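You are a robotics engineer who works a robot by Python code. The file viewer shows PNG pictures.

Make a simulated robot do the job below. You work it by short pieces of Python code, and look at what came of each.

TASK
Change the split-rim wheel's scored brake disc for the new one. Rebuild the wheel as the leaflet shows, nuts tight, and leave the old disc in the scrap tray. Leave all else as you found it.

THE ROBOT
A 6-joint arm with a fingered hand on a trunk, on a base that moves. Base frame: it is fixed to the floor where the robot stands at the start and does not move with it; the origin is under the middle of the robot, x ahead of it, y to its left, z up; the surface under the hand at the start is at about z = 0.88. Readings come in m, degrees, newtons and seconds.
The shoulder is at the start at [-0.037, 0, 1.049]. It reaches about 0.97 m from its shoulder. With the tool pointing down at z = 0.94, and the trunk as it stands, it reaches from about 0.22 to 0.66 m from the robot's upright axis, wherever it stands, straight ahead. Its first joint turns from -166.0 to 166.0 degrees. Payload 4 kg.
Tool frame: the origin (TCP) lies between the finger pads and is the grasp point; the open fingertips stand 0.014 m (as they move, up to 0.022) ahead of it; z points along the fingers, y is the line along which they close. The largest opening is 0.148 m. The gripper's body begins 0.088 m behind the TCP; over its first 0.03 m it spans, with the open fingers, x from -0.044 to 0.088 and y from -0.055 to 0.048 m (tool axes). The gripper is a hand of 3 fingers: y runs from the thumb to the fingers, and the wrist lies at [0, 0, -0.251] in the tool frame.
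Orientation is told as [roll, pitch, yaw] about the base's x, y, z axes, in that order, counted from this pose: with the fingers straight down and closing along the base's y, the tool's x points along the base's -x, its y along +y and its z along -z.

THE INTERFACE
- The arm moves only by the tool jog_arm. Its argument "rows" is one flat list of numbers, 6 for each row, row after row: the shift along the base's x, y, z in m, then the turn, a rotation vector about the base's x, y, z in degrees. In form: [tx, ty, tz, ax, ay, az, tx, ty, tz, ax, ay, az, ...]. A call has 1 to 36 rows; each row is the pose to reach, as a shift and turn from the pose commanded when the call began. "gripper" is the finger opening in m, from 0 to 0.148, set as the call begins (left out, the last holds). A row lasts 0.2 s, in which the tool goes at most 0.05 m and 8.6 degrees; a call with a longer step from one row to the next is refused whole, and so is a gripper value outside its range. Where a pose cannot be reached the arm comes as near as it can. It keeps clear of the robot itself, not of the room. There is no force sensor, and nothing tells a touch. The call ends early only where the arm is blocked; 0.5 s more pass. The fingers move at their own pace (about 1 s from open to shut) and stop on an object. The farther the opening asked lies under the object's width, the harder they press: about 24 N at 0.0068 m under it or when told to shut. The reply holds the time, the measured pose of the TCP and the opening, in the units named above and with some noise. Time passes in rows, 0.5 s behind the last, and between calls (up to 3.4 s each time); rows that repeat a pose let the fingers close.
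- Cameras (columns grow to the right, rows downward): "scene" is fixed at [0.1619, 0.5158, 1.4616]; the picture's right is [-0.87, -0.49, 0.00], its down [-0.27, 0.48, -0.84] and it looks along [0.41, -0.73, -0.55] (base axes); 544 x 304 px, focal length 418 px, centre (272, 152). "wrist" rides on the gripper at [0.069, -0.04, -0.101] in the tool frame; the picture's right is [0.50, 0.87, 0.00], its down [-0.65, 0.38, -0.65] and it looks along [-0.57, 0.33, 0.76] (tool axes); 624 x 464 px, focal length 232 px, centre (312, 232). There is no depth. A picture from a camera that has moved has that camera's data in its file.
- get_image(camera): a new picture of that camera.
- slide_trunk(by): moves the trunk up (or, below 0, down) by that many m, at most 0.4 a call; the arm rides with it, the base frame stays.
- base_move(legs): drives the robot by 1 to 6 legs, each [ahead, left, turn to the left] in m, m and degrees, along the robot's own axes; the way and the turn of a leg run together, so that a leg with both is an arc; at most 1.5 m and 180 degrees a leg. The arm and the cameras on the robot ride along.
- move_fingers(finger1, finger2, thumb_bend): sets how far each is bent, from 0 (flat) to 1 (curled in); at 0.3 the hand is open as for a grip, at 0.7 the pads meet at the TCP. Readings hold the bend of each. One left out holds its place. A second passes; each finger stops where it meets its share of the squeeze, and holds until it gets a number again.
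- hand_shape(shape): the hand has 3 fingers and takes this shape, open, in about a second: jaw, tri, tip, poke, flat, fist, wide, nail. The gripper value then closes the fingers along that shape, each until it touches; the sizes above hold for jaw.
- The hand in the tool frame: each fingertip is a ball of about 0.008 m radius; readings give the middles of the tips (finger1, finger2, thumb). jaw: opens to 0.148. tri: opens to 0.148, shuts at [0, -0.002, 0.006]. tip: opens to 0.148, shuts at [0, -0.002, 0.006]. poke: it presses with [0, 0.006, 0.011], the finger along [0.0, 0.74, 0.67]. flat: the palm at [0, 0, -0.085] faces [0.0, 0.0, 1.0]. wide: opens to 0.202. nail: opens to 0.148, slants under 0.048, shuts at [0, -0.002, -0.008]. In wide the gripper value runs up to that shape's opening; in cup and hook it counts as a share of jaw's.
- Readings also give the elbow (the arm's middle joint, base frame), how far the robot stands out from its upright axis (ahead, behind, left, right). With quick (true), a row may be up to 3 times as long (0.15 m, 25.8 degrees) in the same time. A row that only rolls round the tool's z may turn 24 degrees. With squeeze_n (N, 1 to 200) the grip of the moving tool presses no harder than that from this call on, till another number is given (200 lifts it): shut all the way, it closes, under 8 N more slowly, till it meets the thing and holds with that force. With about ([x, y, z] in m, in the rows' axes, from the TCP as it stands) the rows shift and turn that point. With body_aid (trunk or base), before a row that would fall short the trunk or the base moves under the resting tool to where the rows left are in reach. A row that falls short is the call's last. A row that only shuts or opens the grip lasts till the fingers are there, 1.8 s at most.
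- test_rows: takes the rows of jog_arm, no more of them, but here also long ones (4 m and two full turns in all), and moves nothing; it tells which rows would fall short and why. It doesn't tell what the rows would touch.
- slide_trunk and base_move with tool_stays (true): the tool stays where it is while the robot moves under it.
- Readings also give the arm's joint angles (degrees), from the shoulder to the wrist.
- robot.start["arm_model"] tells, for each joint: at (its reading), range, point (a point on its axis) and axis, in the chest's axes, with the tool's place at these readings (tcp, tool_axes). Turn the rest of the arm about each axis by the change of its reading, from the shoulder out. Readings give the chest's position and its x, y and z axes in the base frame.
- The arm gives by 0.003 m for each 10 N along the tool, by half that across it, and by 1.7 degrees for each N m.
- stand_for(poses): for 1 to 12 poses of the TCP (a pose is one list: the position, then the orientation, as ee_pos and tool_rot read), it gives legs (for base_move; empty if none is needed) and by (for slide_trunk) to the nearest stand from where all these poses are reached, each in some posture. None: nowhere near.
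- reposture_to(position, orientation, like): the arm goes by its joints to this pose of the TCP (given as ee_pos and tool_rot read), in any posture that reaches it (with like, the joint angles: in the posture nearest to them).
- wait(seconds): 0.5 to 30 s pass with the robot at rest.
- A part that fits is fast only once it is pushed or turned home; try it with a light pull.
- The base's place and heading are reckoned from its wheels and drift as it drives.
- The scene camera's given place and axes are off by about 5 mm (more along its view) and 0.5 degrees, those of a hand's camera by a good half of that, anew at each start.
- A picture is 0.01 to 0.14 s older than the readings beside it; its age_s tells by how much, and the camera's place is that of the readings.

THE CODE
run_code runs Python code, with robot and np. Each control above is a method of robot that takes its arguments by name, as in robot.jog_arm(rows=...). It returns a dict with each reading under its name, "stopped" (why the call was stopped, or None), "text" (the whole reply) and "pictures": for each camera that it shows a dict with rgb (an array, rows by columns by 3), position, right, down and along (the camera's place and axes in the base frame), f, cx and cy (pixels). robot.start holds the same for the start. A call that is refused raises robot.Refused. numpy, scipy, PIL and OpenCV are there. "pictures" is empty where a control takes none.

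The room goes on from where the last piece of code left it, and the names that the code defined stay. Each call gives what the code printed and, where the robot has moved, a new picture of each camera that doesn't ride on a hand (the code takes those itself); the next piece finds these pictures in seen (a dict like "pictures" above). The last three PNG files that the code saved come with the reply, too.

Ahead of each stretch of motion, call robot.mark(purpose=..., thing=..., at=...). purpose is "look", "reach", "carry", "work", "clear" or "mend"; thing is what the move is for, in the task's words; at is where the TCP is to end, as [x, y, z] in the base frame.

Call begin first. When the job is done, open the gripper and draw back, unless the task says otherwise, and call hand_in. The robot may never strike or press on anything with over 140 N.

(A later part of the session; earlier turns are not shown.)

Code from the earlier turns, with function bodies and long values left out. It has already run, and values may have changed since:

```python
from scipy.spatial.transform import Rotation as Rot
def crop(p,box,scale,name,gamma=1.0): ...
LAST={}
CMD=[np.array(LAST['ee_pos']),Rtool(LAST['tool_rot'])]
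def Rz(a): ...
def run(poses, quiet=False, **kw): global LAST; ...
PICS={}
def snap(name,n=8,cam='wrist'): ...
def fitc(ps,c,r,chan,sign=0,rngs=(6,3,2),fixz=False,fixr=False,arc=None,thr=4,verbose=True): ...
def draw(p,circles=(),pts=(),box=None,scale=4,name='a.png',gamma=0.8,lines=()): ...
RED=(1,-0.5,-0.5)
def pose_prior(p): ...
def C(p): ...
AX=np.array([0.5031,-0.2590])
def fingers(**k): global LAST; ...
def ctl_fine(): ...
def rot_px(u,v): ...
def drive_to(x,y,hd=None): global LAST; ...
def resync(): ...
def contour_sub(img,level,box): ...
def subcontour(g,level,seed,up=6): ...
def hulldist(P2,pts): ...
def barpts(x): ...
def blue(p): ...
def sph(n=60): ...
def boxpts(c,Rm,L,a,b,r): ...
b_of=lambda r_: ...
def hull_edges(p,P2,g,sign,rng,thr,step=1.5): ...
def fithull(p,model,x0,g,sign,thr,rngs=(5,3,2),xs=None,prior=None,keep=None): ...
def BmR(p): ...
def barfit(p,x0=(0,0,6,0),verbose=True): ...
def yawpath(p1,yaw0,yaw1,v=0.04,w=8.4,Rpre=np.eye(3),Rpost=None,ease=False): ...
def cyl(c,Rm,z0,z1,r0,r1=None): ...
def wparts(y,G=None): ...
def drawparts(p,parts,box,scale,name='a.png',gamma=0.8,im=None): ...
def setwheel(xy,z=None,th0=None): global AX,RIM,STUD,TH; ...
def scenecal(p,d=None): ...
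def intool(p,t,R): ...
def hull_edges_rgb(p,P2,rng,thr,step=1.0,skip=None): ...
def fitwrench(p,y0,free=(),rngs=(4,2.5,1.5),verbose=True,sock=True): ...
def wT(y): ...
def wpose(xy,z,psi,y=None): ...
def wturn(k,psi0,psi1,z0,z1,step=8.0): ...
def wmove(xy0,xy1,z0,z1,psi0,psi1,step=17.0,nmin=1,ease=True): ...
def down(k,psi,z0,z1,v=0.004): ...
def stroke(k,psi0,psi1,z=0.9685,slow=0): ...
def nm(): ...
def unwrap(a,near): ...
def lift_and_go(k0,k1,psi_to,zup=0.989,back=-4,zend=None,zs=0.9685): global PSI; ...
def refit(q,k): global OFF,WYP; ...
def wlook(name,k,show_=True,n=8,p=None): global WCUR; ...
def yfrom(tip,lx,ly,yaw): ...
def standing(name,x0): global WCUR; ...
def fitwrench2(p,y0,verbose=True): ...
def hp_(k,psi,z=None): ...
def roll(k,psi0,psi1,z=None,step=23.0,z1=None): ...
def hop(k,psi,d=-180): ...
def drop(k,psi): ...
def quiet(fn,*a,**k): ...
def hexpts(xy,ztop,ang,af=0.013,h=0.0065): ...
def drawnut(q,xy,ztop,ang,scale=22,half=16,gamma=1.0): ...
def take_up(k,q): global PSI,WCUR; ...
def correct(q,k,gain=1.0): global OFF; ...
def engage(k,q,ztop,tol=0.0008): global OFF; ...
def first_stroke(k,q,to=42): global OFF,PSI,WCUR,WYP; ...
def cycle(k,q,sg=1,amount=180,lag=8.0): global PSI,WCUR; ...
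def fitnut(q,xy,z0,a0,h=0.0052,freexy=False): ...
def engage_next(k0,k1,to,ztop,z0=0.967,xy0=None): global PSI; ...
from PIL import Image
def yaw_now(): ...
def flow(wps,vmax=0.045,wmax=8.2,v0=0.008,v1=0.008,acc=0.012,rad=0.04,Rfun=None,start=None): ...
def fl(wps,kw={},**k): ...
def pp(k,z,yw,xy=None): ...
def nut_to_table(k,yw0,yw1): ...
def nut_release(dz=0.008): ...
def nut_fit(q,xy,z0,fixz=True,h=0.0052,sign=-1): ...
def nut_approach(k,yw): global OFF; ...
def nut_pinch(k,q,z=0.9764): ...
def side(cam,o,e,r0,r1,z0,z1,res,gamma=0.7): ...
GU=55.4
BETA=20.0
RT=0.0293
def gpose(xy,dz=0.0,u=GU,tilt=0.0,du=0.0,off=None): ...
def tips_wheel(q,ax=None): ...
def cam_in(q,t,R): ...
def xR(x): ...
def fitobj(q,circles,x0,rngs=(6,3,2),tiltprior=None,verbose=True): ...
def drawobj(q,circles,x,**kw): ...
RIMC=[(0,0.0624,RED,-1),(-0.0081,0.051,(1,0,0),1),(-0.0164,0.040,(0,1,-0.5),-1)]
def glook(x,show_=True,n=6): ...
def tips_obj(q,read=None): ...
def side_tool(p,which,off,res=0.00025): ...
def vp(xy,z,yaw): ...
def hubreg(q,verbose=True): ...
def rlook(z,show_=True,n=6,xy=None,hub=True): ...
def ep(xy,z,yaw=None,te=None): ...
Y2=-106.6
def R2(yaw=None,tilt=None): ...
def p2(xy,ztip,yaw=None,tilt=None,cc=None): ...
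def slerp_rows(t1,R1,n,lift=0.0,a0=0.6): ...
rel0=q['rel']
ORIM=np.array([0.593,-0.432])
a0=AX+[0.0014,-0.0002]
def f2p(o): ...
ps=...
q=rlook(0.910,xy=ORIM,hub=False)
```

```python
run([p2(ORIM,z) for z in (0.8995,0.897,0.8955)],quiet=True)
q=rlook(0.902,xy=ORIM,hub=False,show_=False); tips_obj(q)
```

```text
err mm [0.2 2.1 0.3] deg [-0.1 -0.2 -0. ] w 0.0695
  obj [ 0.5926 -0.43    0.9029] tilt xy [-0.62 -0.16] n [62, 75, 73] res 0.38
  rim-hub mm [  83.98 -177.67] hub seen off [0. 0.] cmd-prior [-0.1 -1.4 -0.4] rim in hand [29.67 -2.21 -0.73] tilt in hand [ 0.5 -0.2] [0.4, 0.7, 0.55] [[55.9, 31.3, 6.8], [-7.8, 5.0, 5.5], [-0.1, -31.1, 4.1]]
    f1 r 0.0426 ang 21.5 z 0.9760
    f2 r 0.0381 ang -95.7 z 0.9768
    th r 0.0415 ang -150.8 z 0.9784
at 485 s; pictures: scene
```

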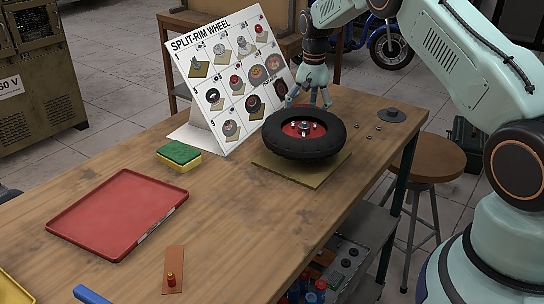

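```python
robot.mark(purpose='clear',thing='outer rim',at=[0.586,-0.46,0.95])
run([p2(ORIM,0.8962)],quiet=True)
fingers(finger1=b_of(0.060),thumb_bend=b_of(0.027))
q=rlook(0.902,xy=ORIM,hub=False,show_=False); tips_obj(q); QOR=q
c=CMD[0].copy(); OFF=np.array([-0.0005,-0.0008,0.0007])
robot.mark(purpose='reach',thing='tyre',at=[0.549,-0.194,0.968])
fl([(c+[0,0,0.03],Y2,0.015),(c+[-0.01,0.02,0.125],Y2+10),(np.r_[AX+[0.012,0.0],1.035],-45)],rad=0.04)
p=snap(nm(),8); q=C(p); q['tcp'],q['R']=pose_prior(p)
draw(q,scale=2,name='a.png',gamma=0.5)
ps=snap(nm(),8,'scene'); crop(ps,(250,85,360,175),11,'b.png',gamma=0.5)
```

```text
err mm [-1.4  1.   2.2] deg [-0.3  0.3  0.1] w 0.0697
  fingers None [0.41, 0.69, 0.58] [[53.3, 30.3, 6.8], [-8.1, 3.6, 7.2], [-0.4, -29.2, 6.1]] [0.5857, -0.4589, 0.9039]
  obj [ 0.5945 -0.4321  0.9033] tilt xy [-0.5   0.02] n [63, 74, 22] res 0.34
  rim-hub mm [  85.88 -179.75] hub seen off [0. 0.] cmd-prior [ 0.4 -0.1 -1.3] rim in hand [29.61  0.35  0.45] tilt in hand [0.4 0. ] [0.41, 0.69, 0.58] [[53.3, 30.3, 6.8], [-8.1, 3.6, 7.2], [-0.4, -29.2, 6.1]]
    f1 r 0.0382 ang 21.8 z 0.9772
    f2 r 0.0378 ang -101.6 z 0.9764
    th r 0.0421 ang -151.2 z 0.9775
   err mm [-1.4  0.6 -1.4] deg [-0.1  0.2 -0.1] w 0.065
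   rows 13 t 489.6 pos [0.5192, -0.2518, 1.0336] rot [-0.2, 0.1, -45.1] bend [0.41, 0.69, 0.59] q7 -69.8
at 490 s; pictures: scene, a.png, b.png
```

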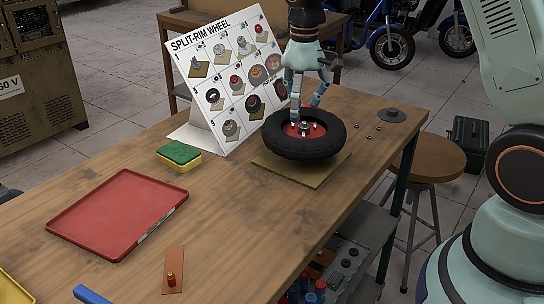

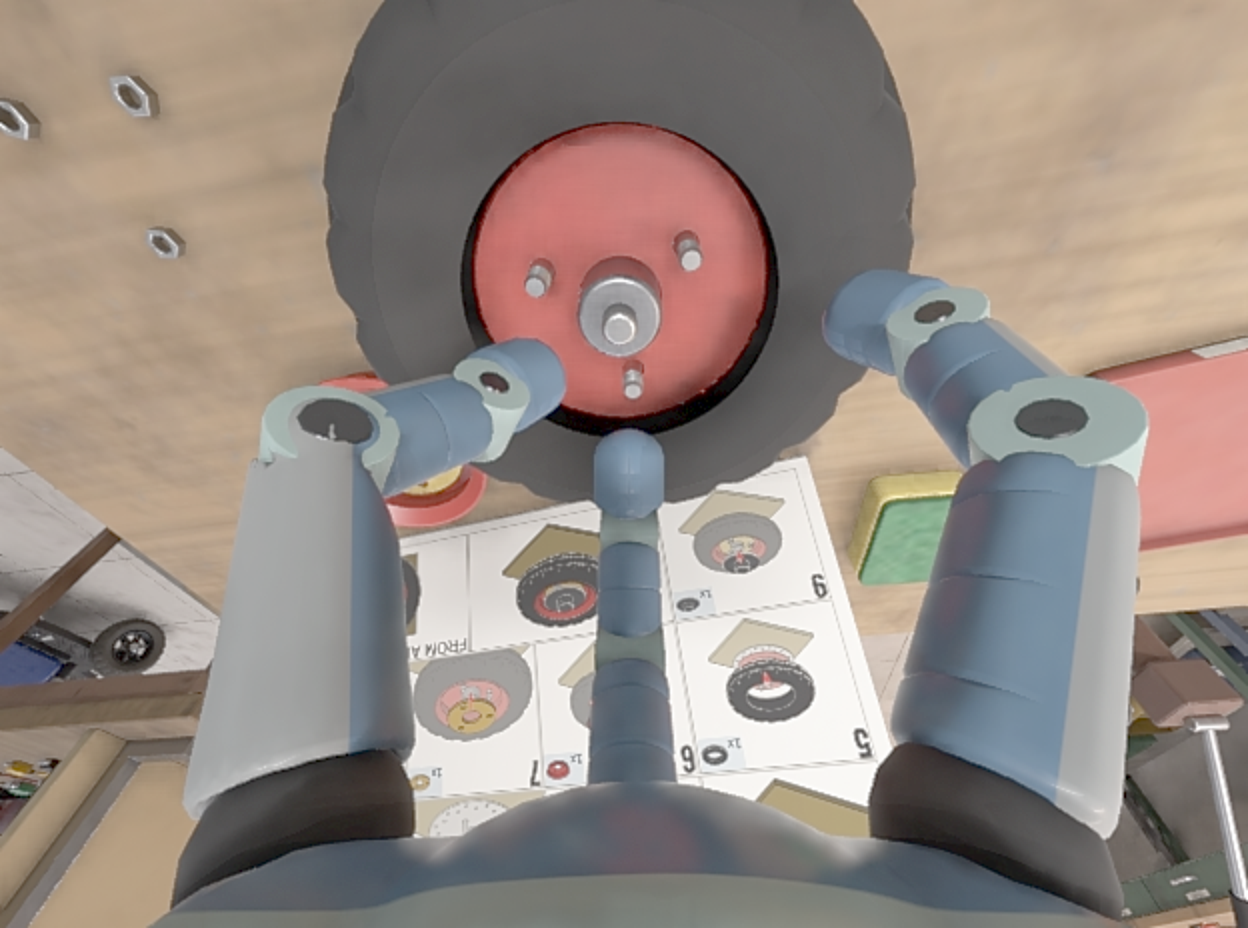

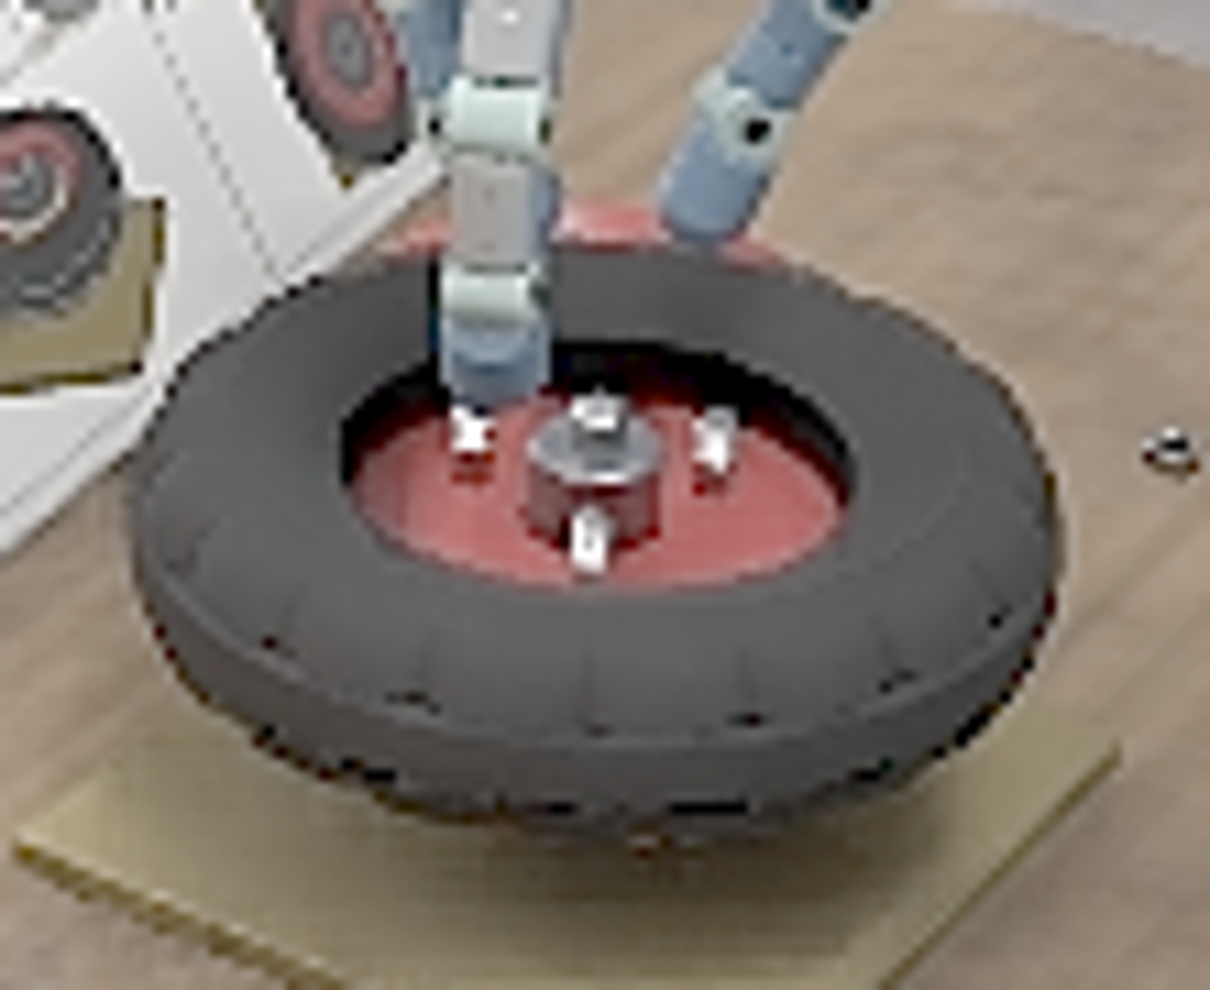

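```python
sc=dict(ps); sc0=scenecal(PICS['w172']) if PICS['w172']['rgb'].shape[1]==544 else None
kk=[k_ for k_ in PICS if PICS[k_]['rgb'].shape[1]==544][-12:]; print(kk)
SC=scenecal(PICS['w160']) if PICS['w160']['rgb'].shape[1]==544 else sc0
def scam(p):
    d=dict(SC); d['rgb']=p['rgb']; return d
d=hubreg(q); print('hub seen off',d)
x1,_=fitc([q],np.r_[AX,0.961],0.052,RED,-1,fixz=True,rngs=(6,3,2))
x1b,_=fitc([q],np.r_[AX,0.961],0.052,RED,-1,rngs=(6,3,2))
x2,E=fitc([q],np.r_[AX,0.974],0.0535,(1/3,1/3,1/3),1,fixz=True,rngs=(4,3,2),arc=(-100,120),thr=1.5)
s_=scam(ps)
x3,E=fitc([s_],np.r_[AX,0.974],0.0535,(1/3,1/3,1/3),1,fixz=True,rngs=(3,2,2),arc=(-160,20),thr=1.5)
draw(q,circles=[x1,x2],box=(200,40,420,240),scale=5,gamma=0.45,name='a.png')
draw(s_,circles=[x1,x2,np.r_[AX,0.983,0.0765]],box=(250,85,360,175),scale=11,gamma=0.5,name='b.png');
```

```text
['sx', 'w120', 'w160', 'w162', 'w163', 'w166', 'w172', 'w175', 'w177', 'w182', 'w220', 'w231']
hub seen off [-0.00040963 -0.00021601]
circle [ 0.5075 -0.2524  0.961   0.0534] n [81] med res px 0.21
circle [ 0.446  -0.234   1.1263  0.0021] n [81] med res px 0.21
circle [ 0.5077 -0.2526  0.974   0.055 ] n [83] med res px 0.15
circle [ 0.508  -0.2508  0.974   0.0549] n [89] med res px 0.21
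at 490 s; pictures: a.png, b.png
```

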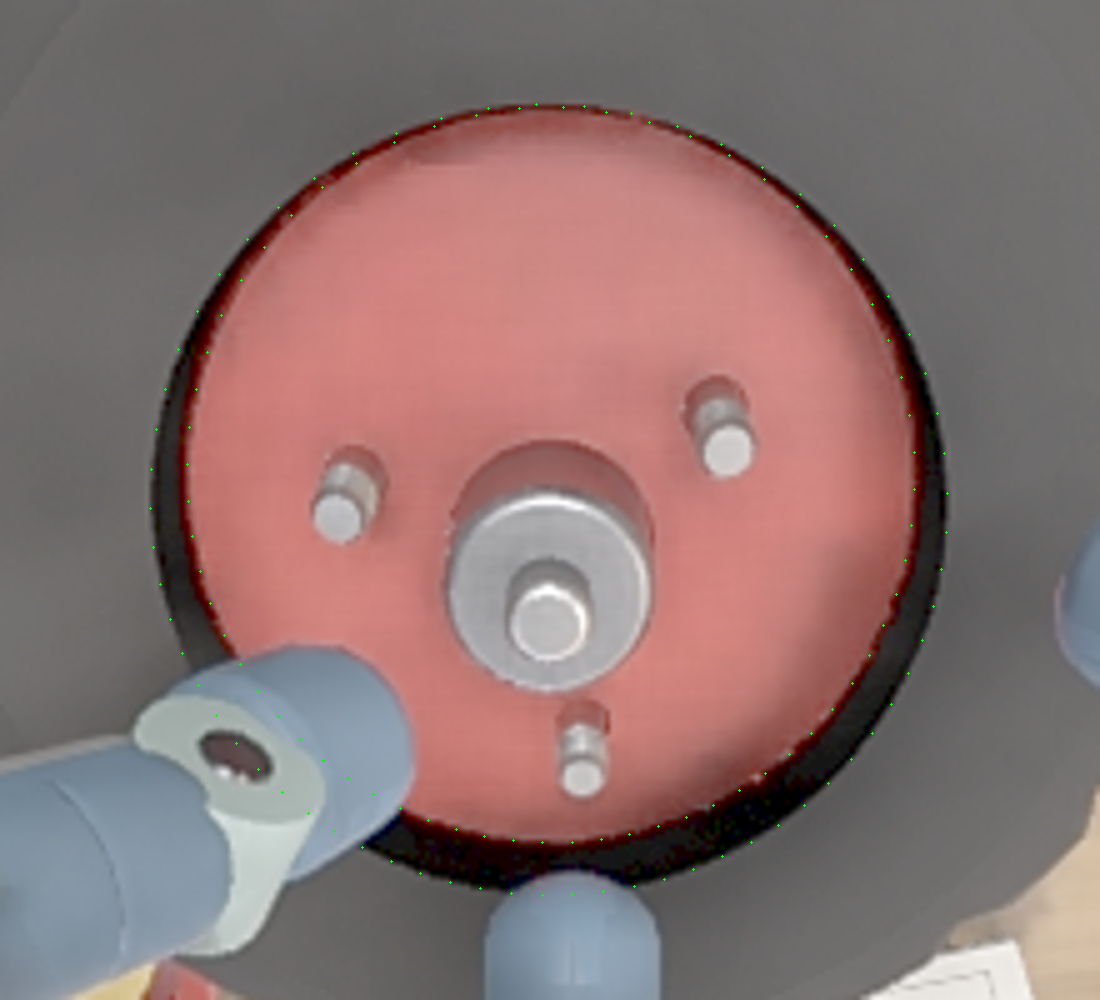

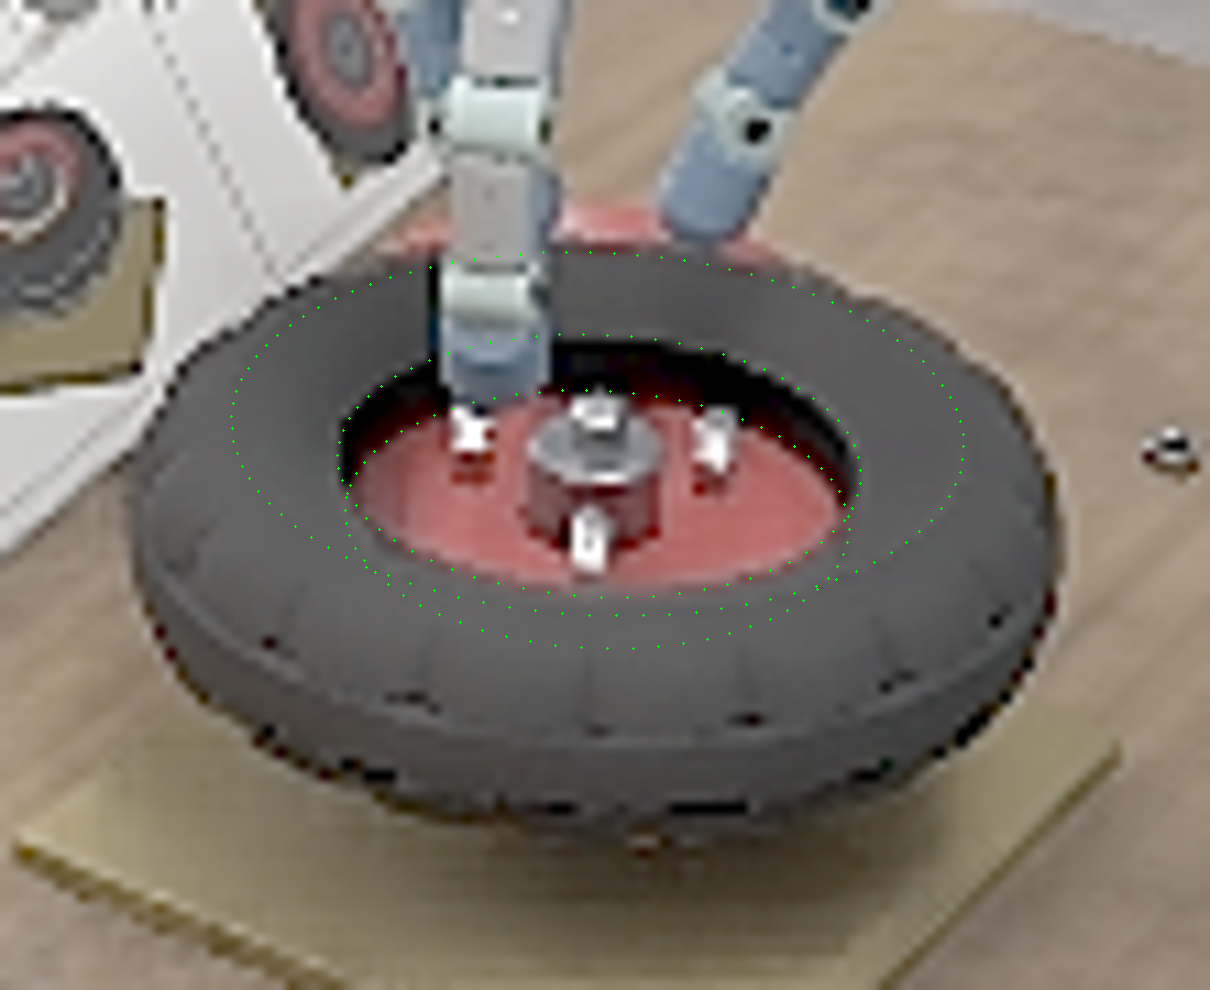

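```python
OFF=np.array([-0.0012,-0.0012,0.0010]); DU=0.003; DZ=-0.0025
def tp_(xy,dz=0.0,du=0.0,tilt=0.0,u=GU): return gpose(xy,DZ+dz,u=u,du=DU+du,tilt=1.0+tilt)
TYC=[(0,0.055,(1/3,1/3,1/3),1,1.5)]
quiet(run,slerp_rows(*tp_(AX,0.04),5))
fingers(finger1=b_of(0.059),finger2=b_of(0.059),thumb_bend=b_of(0.034))
def tlook(z,xy=None,show_=True,hub=True,x0=None,tp=None):
    p=snap(nm(),6); q=C(p); q['tcp'],q['R']=pose_prior(p)
    x=fitobj(q,TYC,[*(AX if xy is None else xy),z,0,0] if x0 is None else x0,rngs=(6,4,3,2),tiltprior=tp); q['x']=x; q['rel']=(q['R'].T@(x[:3]-q['tcp']),q['R'].T@xR(x))
    d=hubreg(q) if hub else np.zeros(2); Rw=Rz(GU-90)
    er=Rw.T@Rot.from_matrix(q['R']@CMD[1].T).as_rotvec(degrees=True)
    print('  droop %.1f side %.1f'%tuple((Rw.T@np.r_[x[3:],0])[:2]),'tyre-hub mm',np.round((x[:2]-AX-d)*1000,1),'hub off',np.round(d*1000,1),'cmd-prior',np.round((CMD[0]-q['tcp'])*1000,1),'rot dev %.2f'%er[0],'in hand',np.round(q['rel'][0]*1000,1),LAST['bend'])
    for n_,tip in zip(('f1','f2','th'),LAST['fingertips']):
        w=xR(x).T@(q['tcp']+q['R']@np.array(tip)-x[:3]); print('   ',n_,'r %.4f ang %.1f z %.4f'%(np.hypot(*w[:2]),np.degrees(np.arctan2(w[1],w[0])),w[2]+0.9735))
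    if show_: drawobj(q,TYC,x,scale=2.5,box=(50,0,500,330),gamma=0.45)
    return q
T=ctl_fine(); print(np.round((T-CMD[0])@CMD[1]*1000,1))
q=tlook(0.9735,tp=0.3)
```

```text
fingers None [0.42, 0.47, 0.55] [[52.1, 29.6, 5.6], [-42.4, 23.7, 7.4], [-0.6, -36.2, 5.0]] [0.548, -0.1922, 1.0116]
[[ 52.6  30.    6.1]
 [-42.4  25.1   8.2]
 [  0.5 -35.8   6.1]]
  obj [ 0.5081 -0.2533  0.9749] tilt xy [-0.02  0.02] n [60] res 0.11
  droop -0.0 side 0.0 tyre-hub mm [-0.2  0.9] hub off [-0.2 -1.8] cmd-prior [ 1.7  0.3 -1.4] rot dev 0.06 in hand [ -1.4 -55.4  60.1] [0.42, 0.47, 0.55]
    f1 r 0.1124 ang 84.0 z 0.9941
    f2 r 0.1013 ang 31.7 z 0.9945
    th r 0.0376 ang 56.9 z 1.0181
at 492 s; pictures: scene, a.png
```

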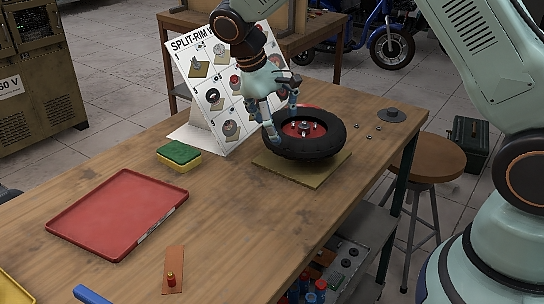

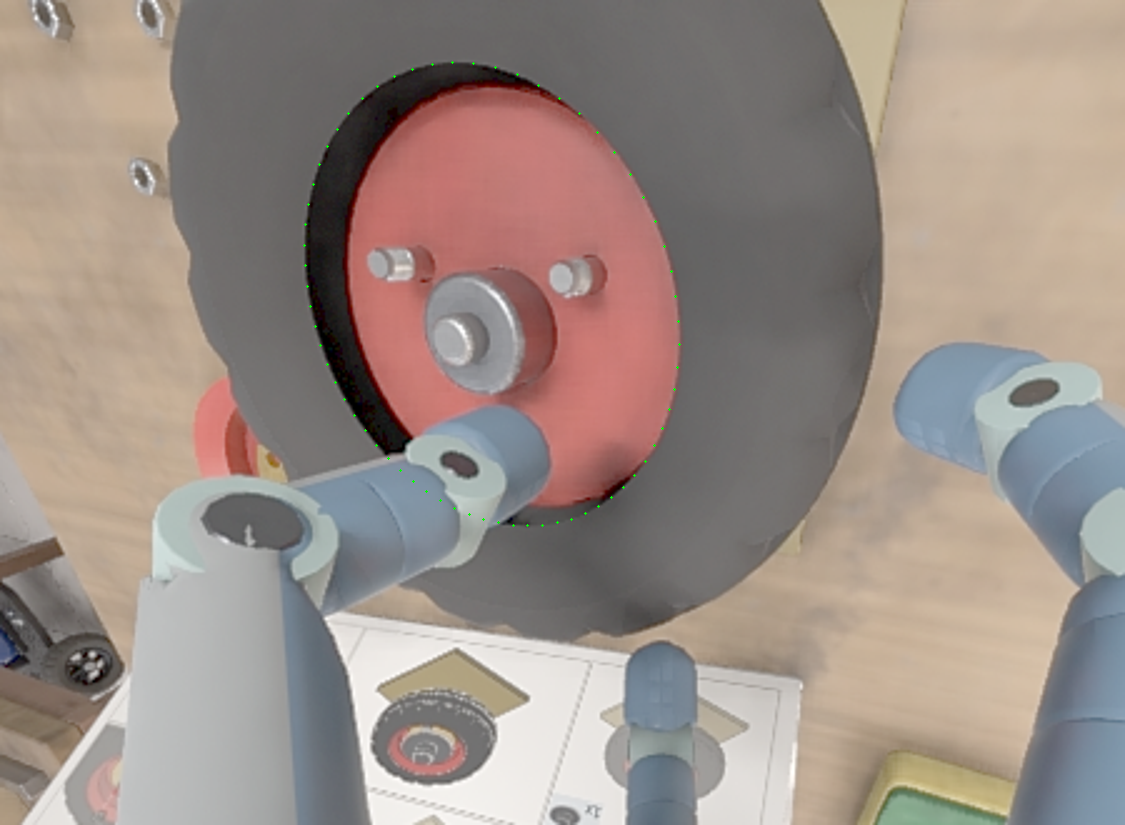

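```python
fingers(finger2=b_of(0.0605))
OFF=np.array([-0.0003,-0.0014,0.0003])
run([tp_(AX,dz) for dz in (0.031,0.019,0.010,0.004,0.0005)],quiet=True)
q=tlook(0.9735,tp=0.3)
```

```text
fingers None [0.42, 0.41, 0.55] [[52.1, 29.6, 5.6], [-52.7, 31.1, 6.0], [-0.6, -36.2, 5.0]] [0.548, -0.1922, 1.0115]
   err mm [-2.  -1.2 -0.4] deg [-0.   0.   0.2] w 0.0682
  obj [ 0.5075 -0.2535  0.9751] tilt xy [ 0.02 -0.01] n [43] res 0.13
  droop 0.0 side 0.0 tyre-hub mm [-0.9  0.7] hub off [-0.1 -1.8] cmd-prior [1.6 1.9 0.1] rot dev 0.03 in hand [  0.7 -70.   20.8] [0.42, 0.41, 0.55]
    f1 r 0.1111 ang 83.1 z 0.9520
    f2 r 0.1131 ang 27.4 z 0.9511
    th r 0.0373 ang 53.5 z 0.9761
at 495 s; pictures: scene, a.png
```

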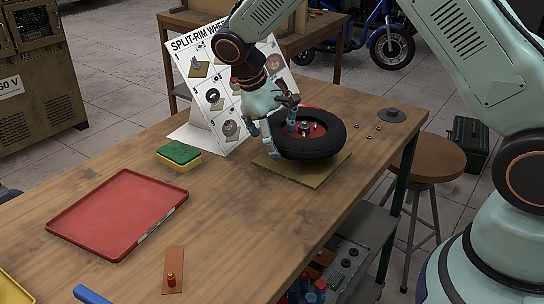

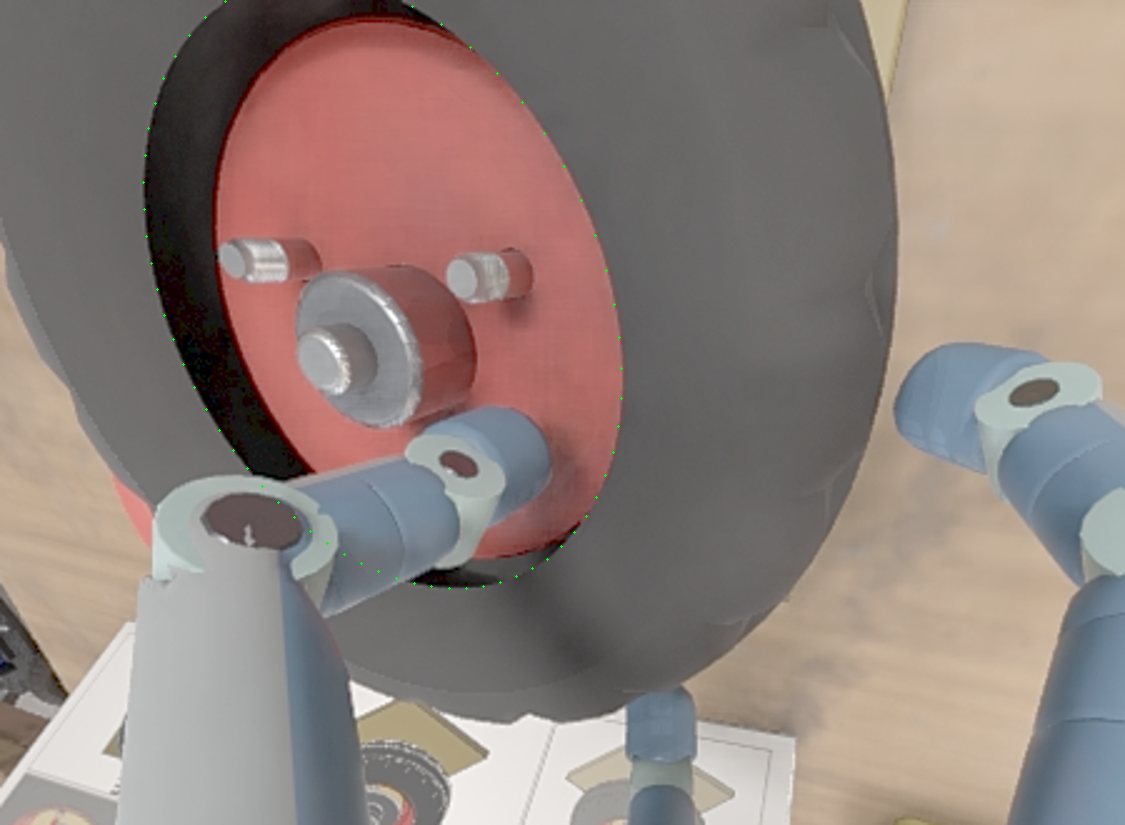

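```python
print(TYC, RIMC, DZ, DU, RT, BETA)
q=tlook(0.9735)
Image.fromarray(snap(nm(),4,'scene')['rgb']).resize((1632,912),Image.LANCZOS).save('sc.png')
print(LAST['text'])
```

```text
[(0, 0.055, (0.3333333333333333, 0.3333333333333333, 0.3333333333333333), 1, 1.5)] [(0, 0.0624, (1, -0.5, -0.5), -1), (-0.0081, 0.051, (1, 0, 0), 1), (-0.0164, 0.04, (0, 1, -0.5), -1)] -0.0025 0.003 0.0293 20.0
  obj [ 0.5075 -0.2536  0.9751] tilt xy [ 0.06 -0.04] n [43] res 0.13
  droop 0.1 side 0.0 tyre-hub mm [-0.9  0.7] hub off [-0.1 -1.8] cmd-prior [1.6 1.9 0.1] rot dev 0.03 in hand [  0.7 -70.1  20.8] [0.42, 0.41, 0.55]
    f1 r 0.1111 ang 83.1 z 0.9518
    f2 r 0.1131 ang 27.4 z 0.9510
    th r 0.0373 ang 53.5 z 0.9761
time_s: 494.7
ee_pos: [0.5489, -0.1932, 0.9692]
tool_rot: [-21.0, 0.0, -34.4]
gripper_width: 0.0682
shape: fingers
bend: [0.42, 0.41, 0.55]
fingertips: [[0.0521, 0.0296, 0.0056], [-0.0527, 0.0311, 0.006], [-0.0006, -0.0362, 0.005]]
joint angles: [6.6, 33.7, 0.0, 94.7, -21.0, 57.9, -48.5]
elbow: [0.3268, -0.087, 1.4191]
joints allow a turn about the tool's z of: [220.0, -120.0]
trunk travel left (down, up): [-0.299, 0.018]
robot x, y, heading: [0.0755, -0.0615, 0.4]
stands out: [0.574, 0.26, 0.352, 0.26]
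chest position: [0.0319, -0.0614, 1.155]
chest axes: [[0.9949, 0.0066, -0.1008], [-0.0067, 1.0, 0.0001], [0.1008, 0.0006, 0.9949]]
at 495 s; pictures: a.png, sc.png
```

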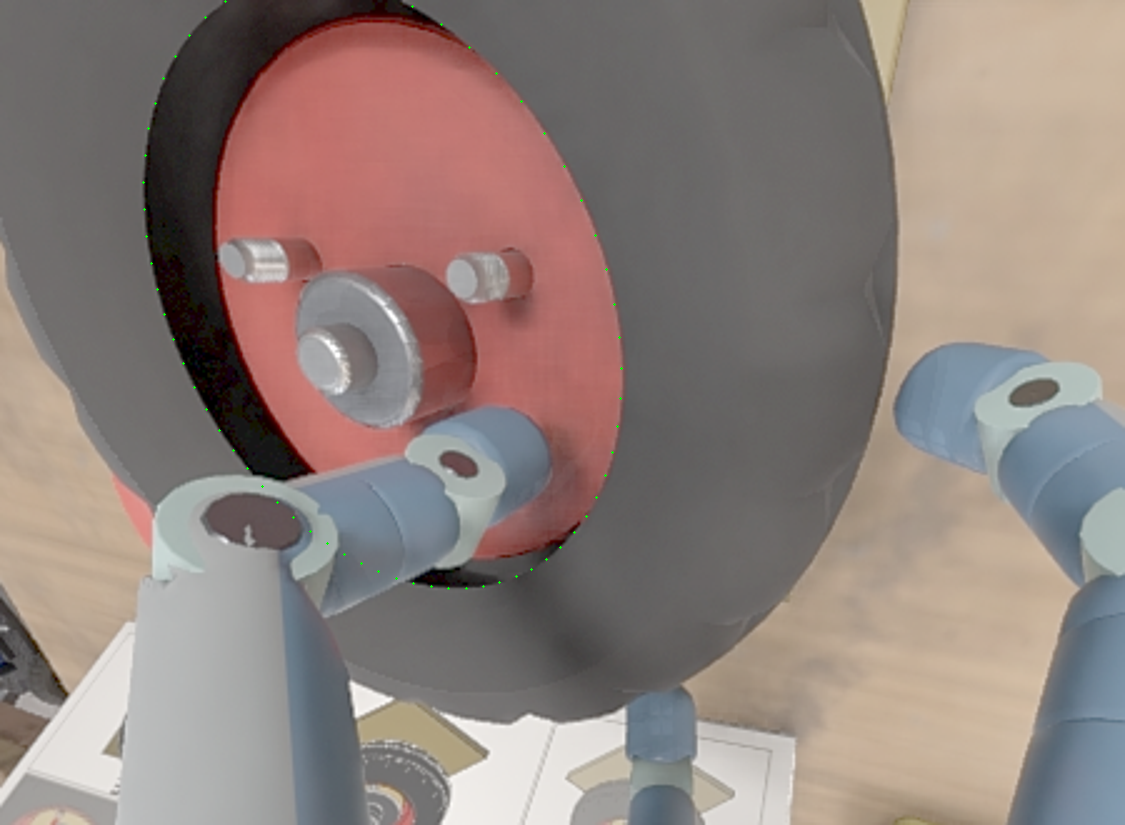

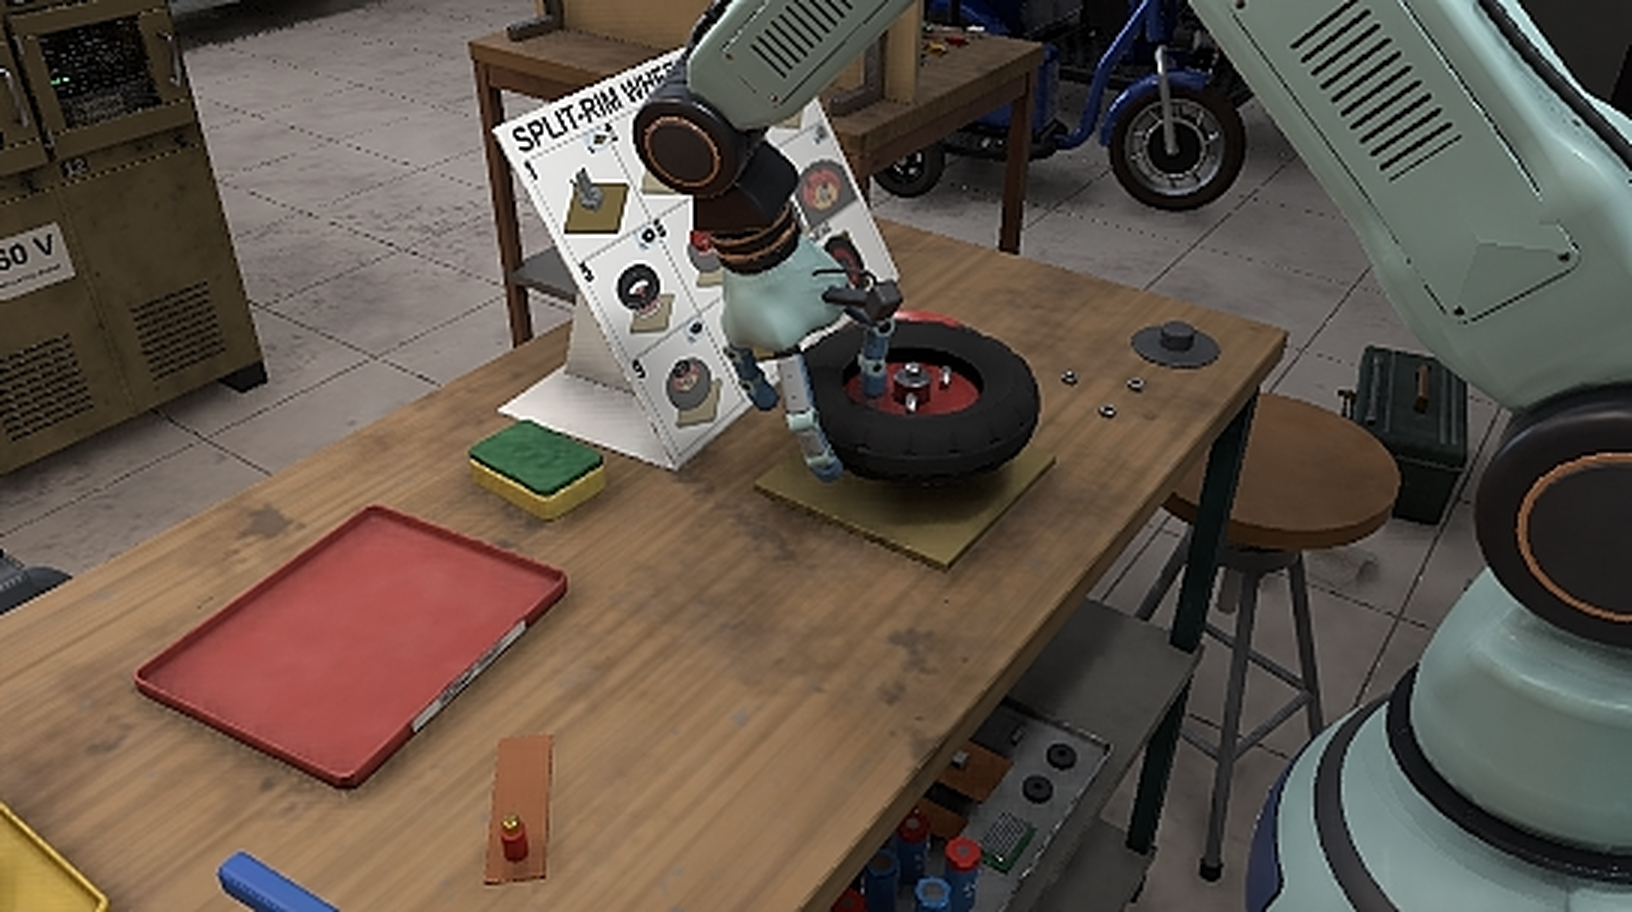

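```python
robot.mark(purpose='reach',thing='tyre',at=[float(v) for v in CMD[0]])
r=fingers(finger1=b_of(0.042),finger2=b_of(0.042),thumb_bend=0.78)
q=tlook(0.975)
print(np.round(ctl_fine()*1000,1))
```

```text
fingers None [0.46, 0.46, 0.65] [[44.1, 28.1, 5.9], [-43.2, 27.6, 5.2], [0.5, -19.6, 8.7]] [0.549, -0.1929, 0.97]
  obj [ 0.5084 -0.2517  0.9756] tilt xy [-0.08  0.78] n [47] res 0.17
  droop -0.5 side 0.6 tyre-hub mm [-0.4  2. ] hub off [ 0.2 -1.3] cmd-prior [ 1.4  1.3 -0.1] rot dev 0.13 in hand [  0.8 -68.8  20. ] [0.46, 0.46, 0.65]
    f1 r 0.1050 ang 79.7 z 0.9526
    f2 r 0.1053 ang 30.7 z 0.9543
    th r 0.0501 ang 55.1 z 0.9670
[[ 527.4 -147.6  954.2]
 [ 599.8 -197.6  954.2]
 [ 538.4 -209.4  969.2]]
at 496 s; pictures: scene, a.png
```

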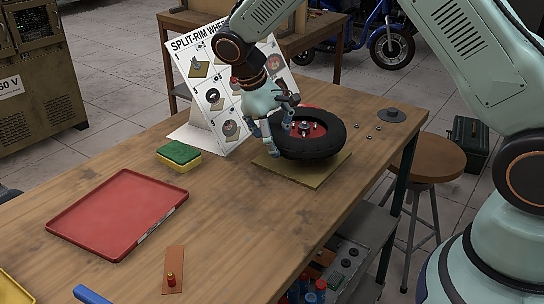

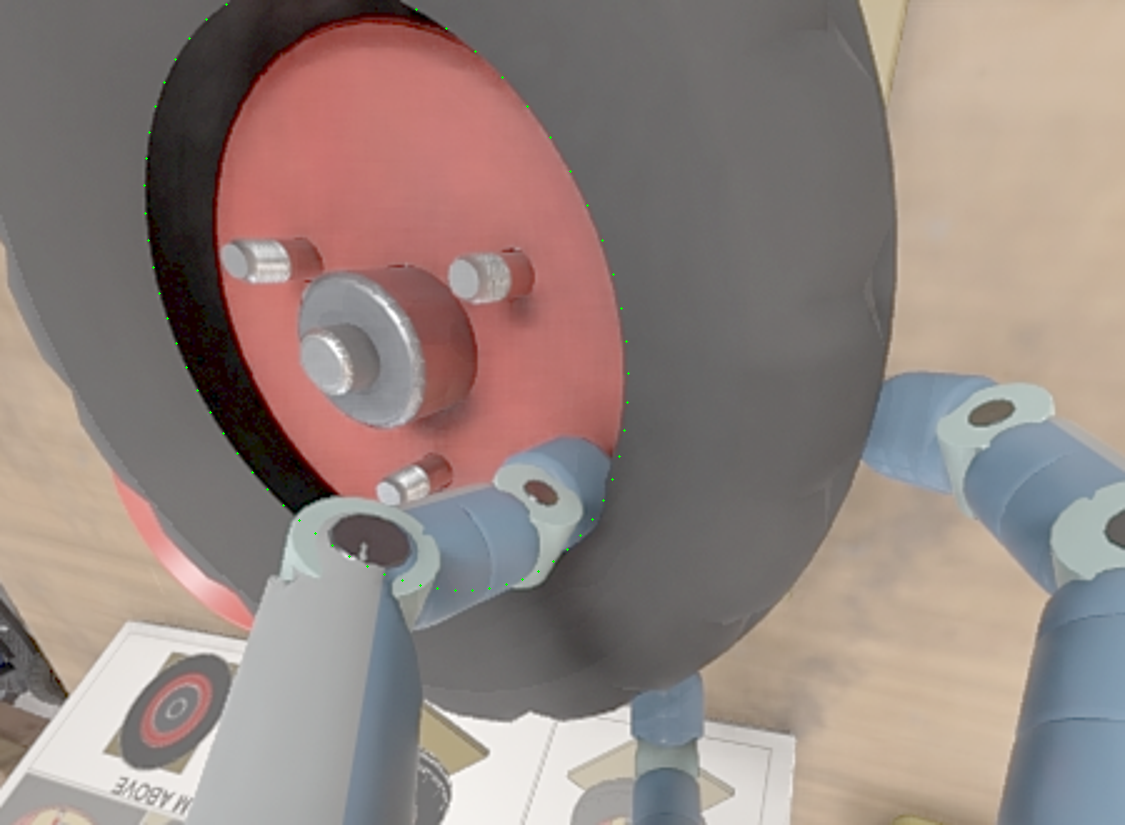

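```python
t1,R1=tp_(AX,0.014,0.0,2.5)
robot.mark(purpose='carry',thing='tyre',at=[0.52,0.055,0.91])
r=run(slerp_rows(t1,R1,5),quiet=True)
print(r['bend'],np.round(np.array(r['fingertips'])*1000,1).tolist())
q=tlook(0.985)
```

```text
err mm [-0.7  0.1 -2.5] deg [ 0.6 -0.5  0.2] w 0.0506
[0.46, 0.47, 0.66] [[44.1, 28.1, 5.9], [-43.2, 27.6, 5.2], [0.3, -21.0, 9.3]]
  obj [ 0.5086 -0.251   0.987 ] tilt xy [ 6.38 -3.34] n [44] res 0.74
  droop 7.1 side 0.9 tyre-hub mm [0.7 2.6] hub off [-0.7 -1.3] cmd-prior [0.2 0.3 2.4] rot dev 0.91 in hand [  1.5 -69.2  22. ] [0.46, 0.47, 0.66]
    f1 r 0.1016 ang 80.1 z 0.9385
    f2 r 0.1028 ang 29.5 z 0.9408
    th r 0.0481 ang 54.0 z 0.9606
at 497 s; pictures: scene, a.png
```

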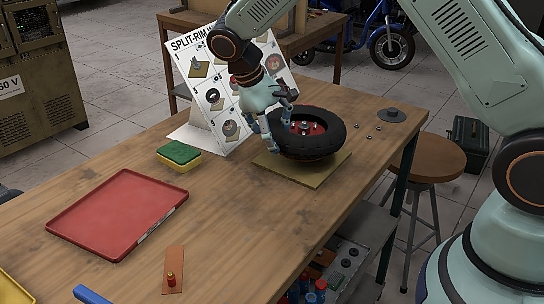

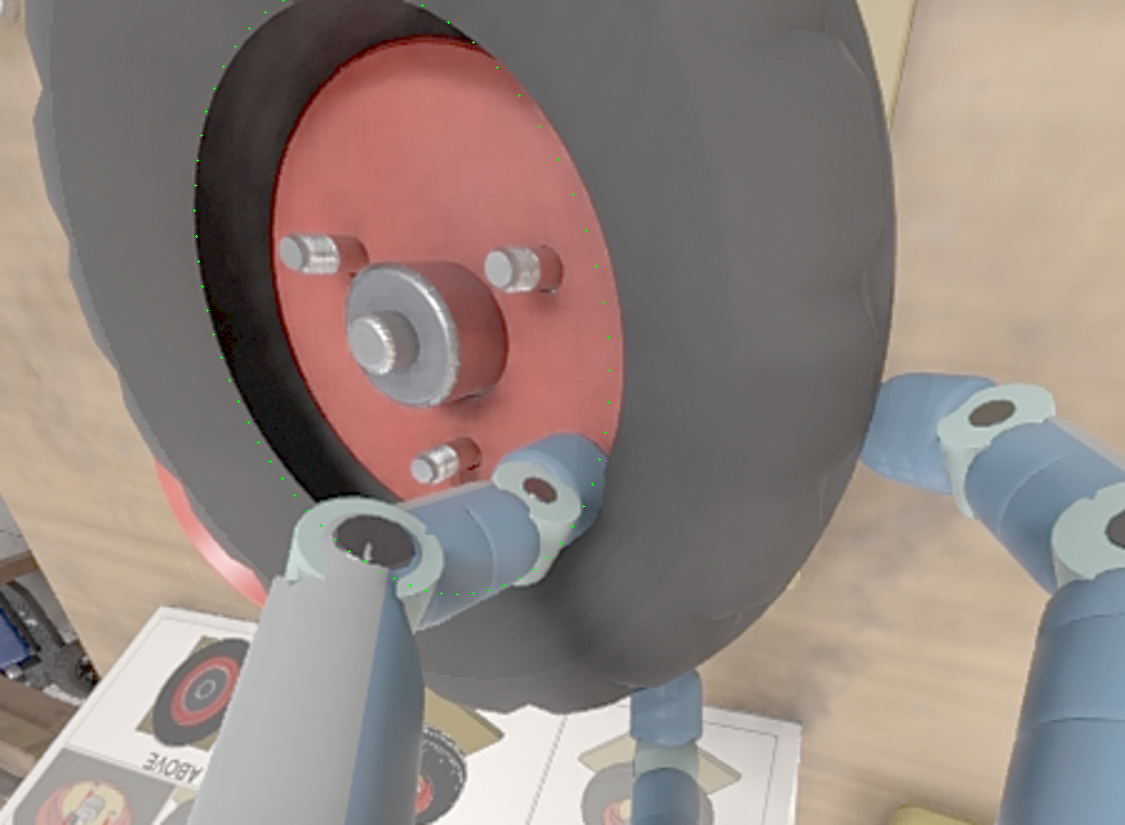

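```python
for x0 in ([*AX,0.980,3,-2],[*AX,0.982,2,-1.5],[*AX,0.979,4,-2.7]):
    x=fitobj(q,TYC,x0,rngs=(5,4,3,2,2))
drawobj(q,TYC,x,scale=2.5,box=(50,0,500,330),gamma=0.45)
print(np.round(ctl_fine()*1000,1))
```

```text
  obj [ 0.5096 -0.2498  0.9834] tilt xy [ 2.53 -0.3 ] n [47] res 0.20
  obj [ 0.5099 -0.2492  0.9838] tilt xy [ 2.52 -0.1 ] n [50] res 0.26
  obj [ 0.5097 -0.2496  0.9834] tilt xy [ 2.35 -0.18] n [47] res 0.23
[[ 527.  -148.2  966.6]
 [ 599.4 -198.2  966.6]
 [ 537.6 -210.4  983. ]]
at 497 s; pictures: scene, a.png
```

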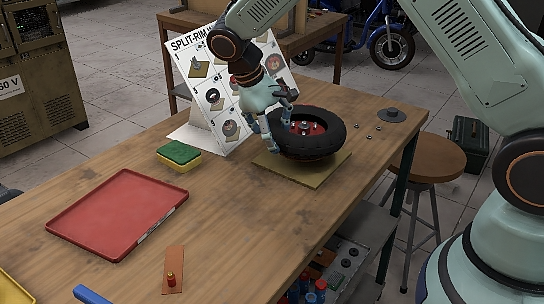

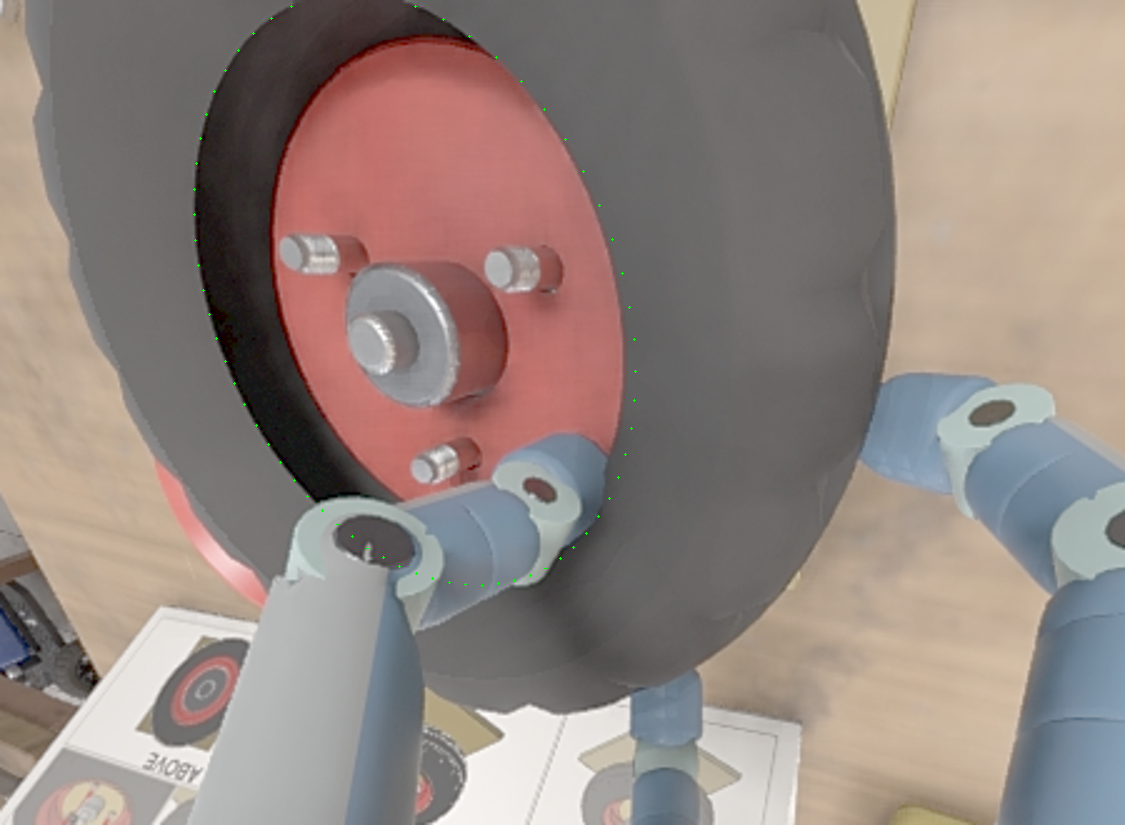

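```python
TYC2=[(0,0.055,(0,0.5,0.5),1,1.5),(0,0.055,(1,-0.5,-0.5),-1,4)]
names=sorted(PICS.keys())[-5:]; print(list(PICS.keys())[-5:])
for k,z in zip(list(PICS.keys())[-4:],(0.975,0,0.975,0.982)):
    if z==0: continue
    qq=C(PICS[k]); qq['tcp'],qq['R']=pose_prior(PICS[k])
    x=fitobj(qq,TYC2,[*AX,z,0,0],rngs=(6,4,3,2,2)); d=hubreg(qq)
    Rw=Rz(GU-90); print(k,'droop,side',np.round((Rw.T@np.r_[x[3:],0])[:2],2),'tyre-hub',np.round((x[:2]-AX-d)*1000,1),'in hand',np.round(qq['R'].T@(x[:3]-qq['tcp'])*1000,1), 'axis in hand',np.round(np.degrees(np.arcsin((qq['R'].T@xR(x))[:2,2])),2))
drawobj(qq,TYC2,x,scale=2.5,box=(50,0,500,330),gamma=0.45)
```

```text
['w233', 'w234', 'w235', 'w236', 'w237']
  obj [ 0.5075 -0.2535  0.975 ] tilt xy [-0.13  0.04] n [50, 26] res 0.11
w234 droop,side [-0.13 -0.04] tyre-hub [-0.9  0.7] in hand [  0.7 -70.   20.9] axis in hand [ -0.   -20.84]
  obj [ 0.5077 -0.2532  0.9744] tilt xy [-0.42  0.13] n [45, 20] res 0.15
w236 droop,side [-0.42 -0.13] tyre-hub [-1.1  0.5] in hand [  0.6 -69.9  21.7] axis in hand [  0.12 -20.44]
  obj [ 0.508  -0.2528  0.9811] tilt xy [ 2.28 -1.59] n [45, 21] res 0.12
w237 droop,side [ 2.78 -0.02] tyre-hub [0.1 0.8] in hand [  0.9 -68.6  28.1] axis in hand [ -0.07 -25.37]
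at 497 s; pictures: a.png
```

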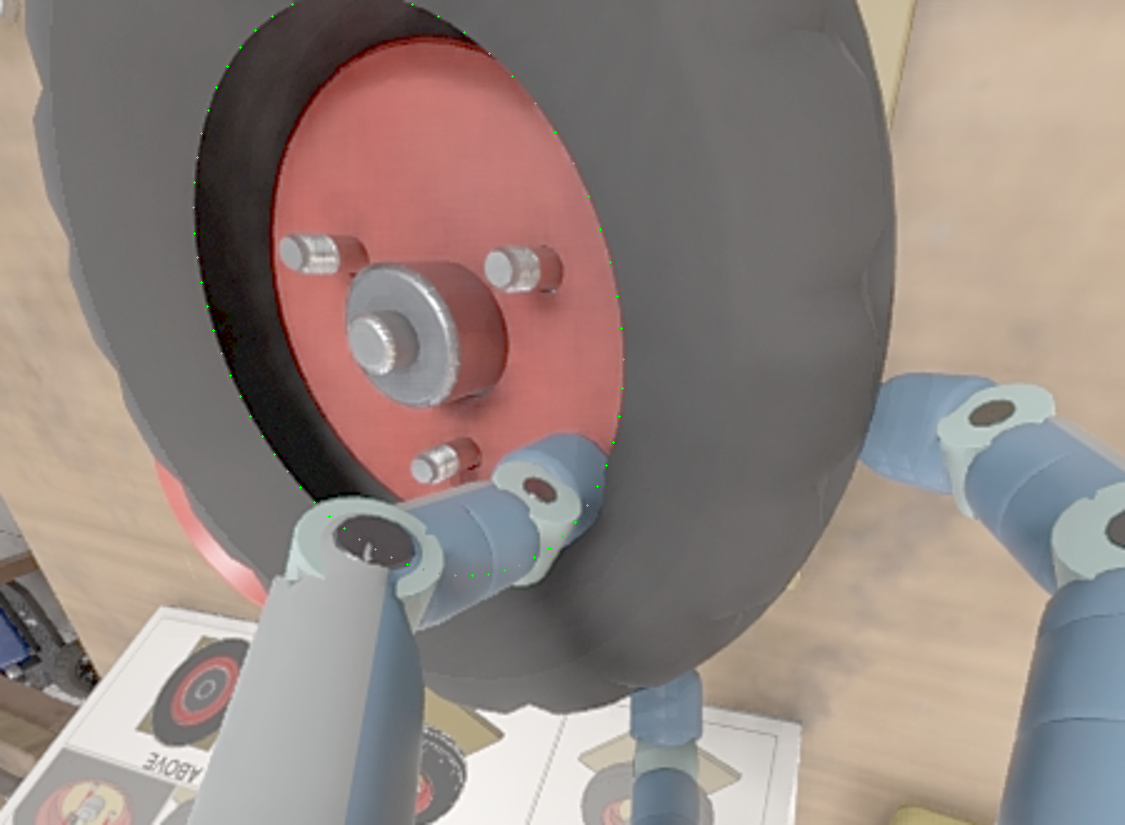

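```python
TYC=TYC2
t1,R1=tp_(AX,0.028,0.0005,6.0)
r=run(slerp_rows(t1,R1,4),quiet=True)
q=tlook(0.995,x0=[*AX,0.996,0,0])
print(np.round(np.degrees(np.arcsin(q['rel'][1][:2,2])),2))
```

```text
err mm [ 0.9  1.4 -0. ] deg [ 0.4 -0.3 -0.1] w 0.0506
  obj [ 0.5087 -0.2529  0.9992] tilt xy [-1.58  1.81] n [40, 19] res 0.17
  droop -2.3 side 0.6 tyre-hub mm [ 0.1 -0.1] hub off [-0.  -0.4] cmd-prior [-0.6 -0.3  0.2] rot dev 0.59 in hand [  0.4 -68.4  31.4] [0.46, 0.46, 0.66]
    f1 r 0.1078 ang 79.1 z 0.9574
    f2 r 0.1078 ang 30.8 z 0.9580
    th r 0.0523 ang 55.2 z 0.9744
[ -0.56 -24.07]
at 498 s; pictures: scene, a.png
```

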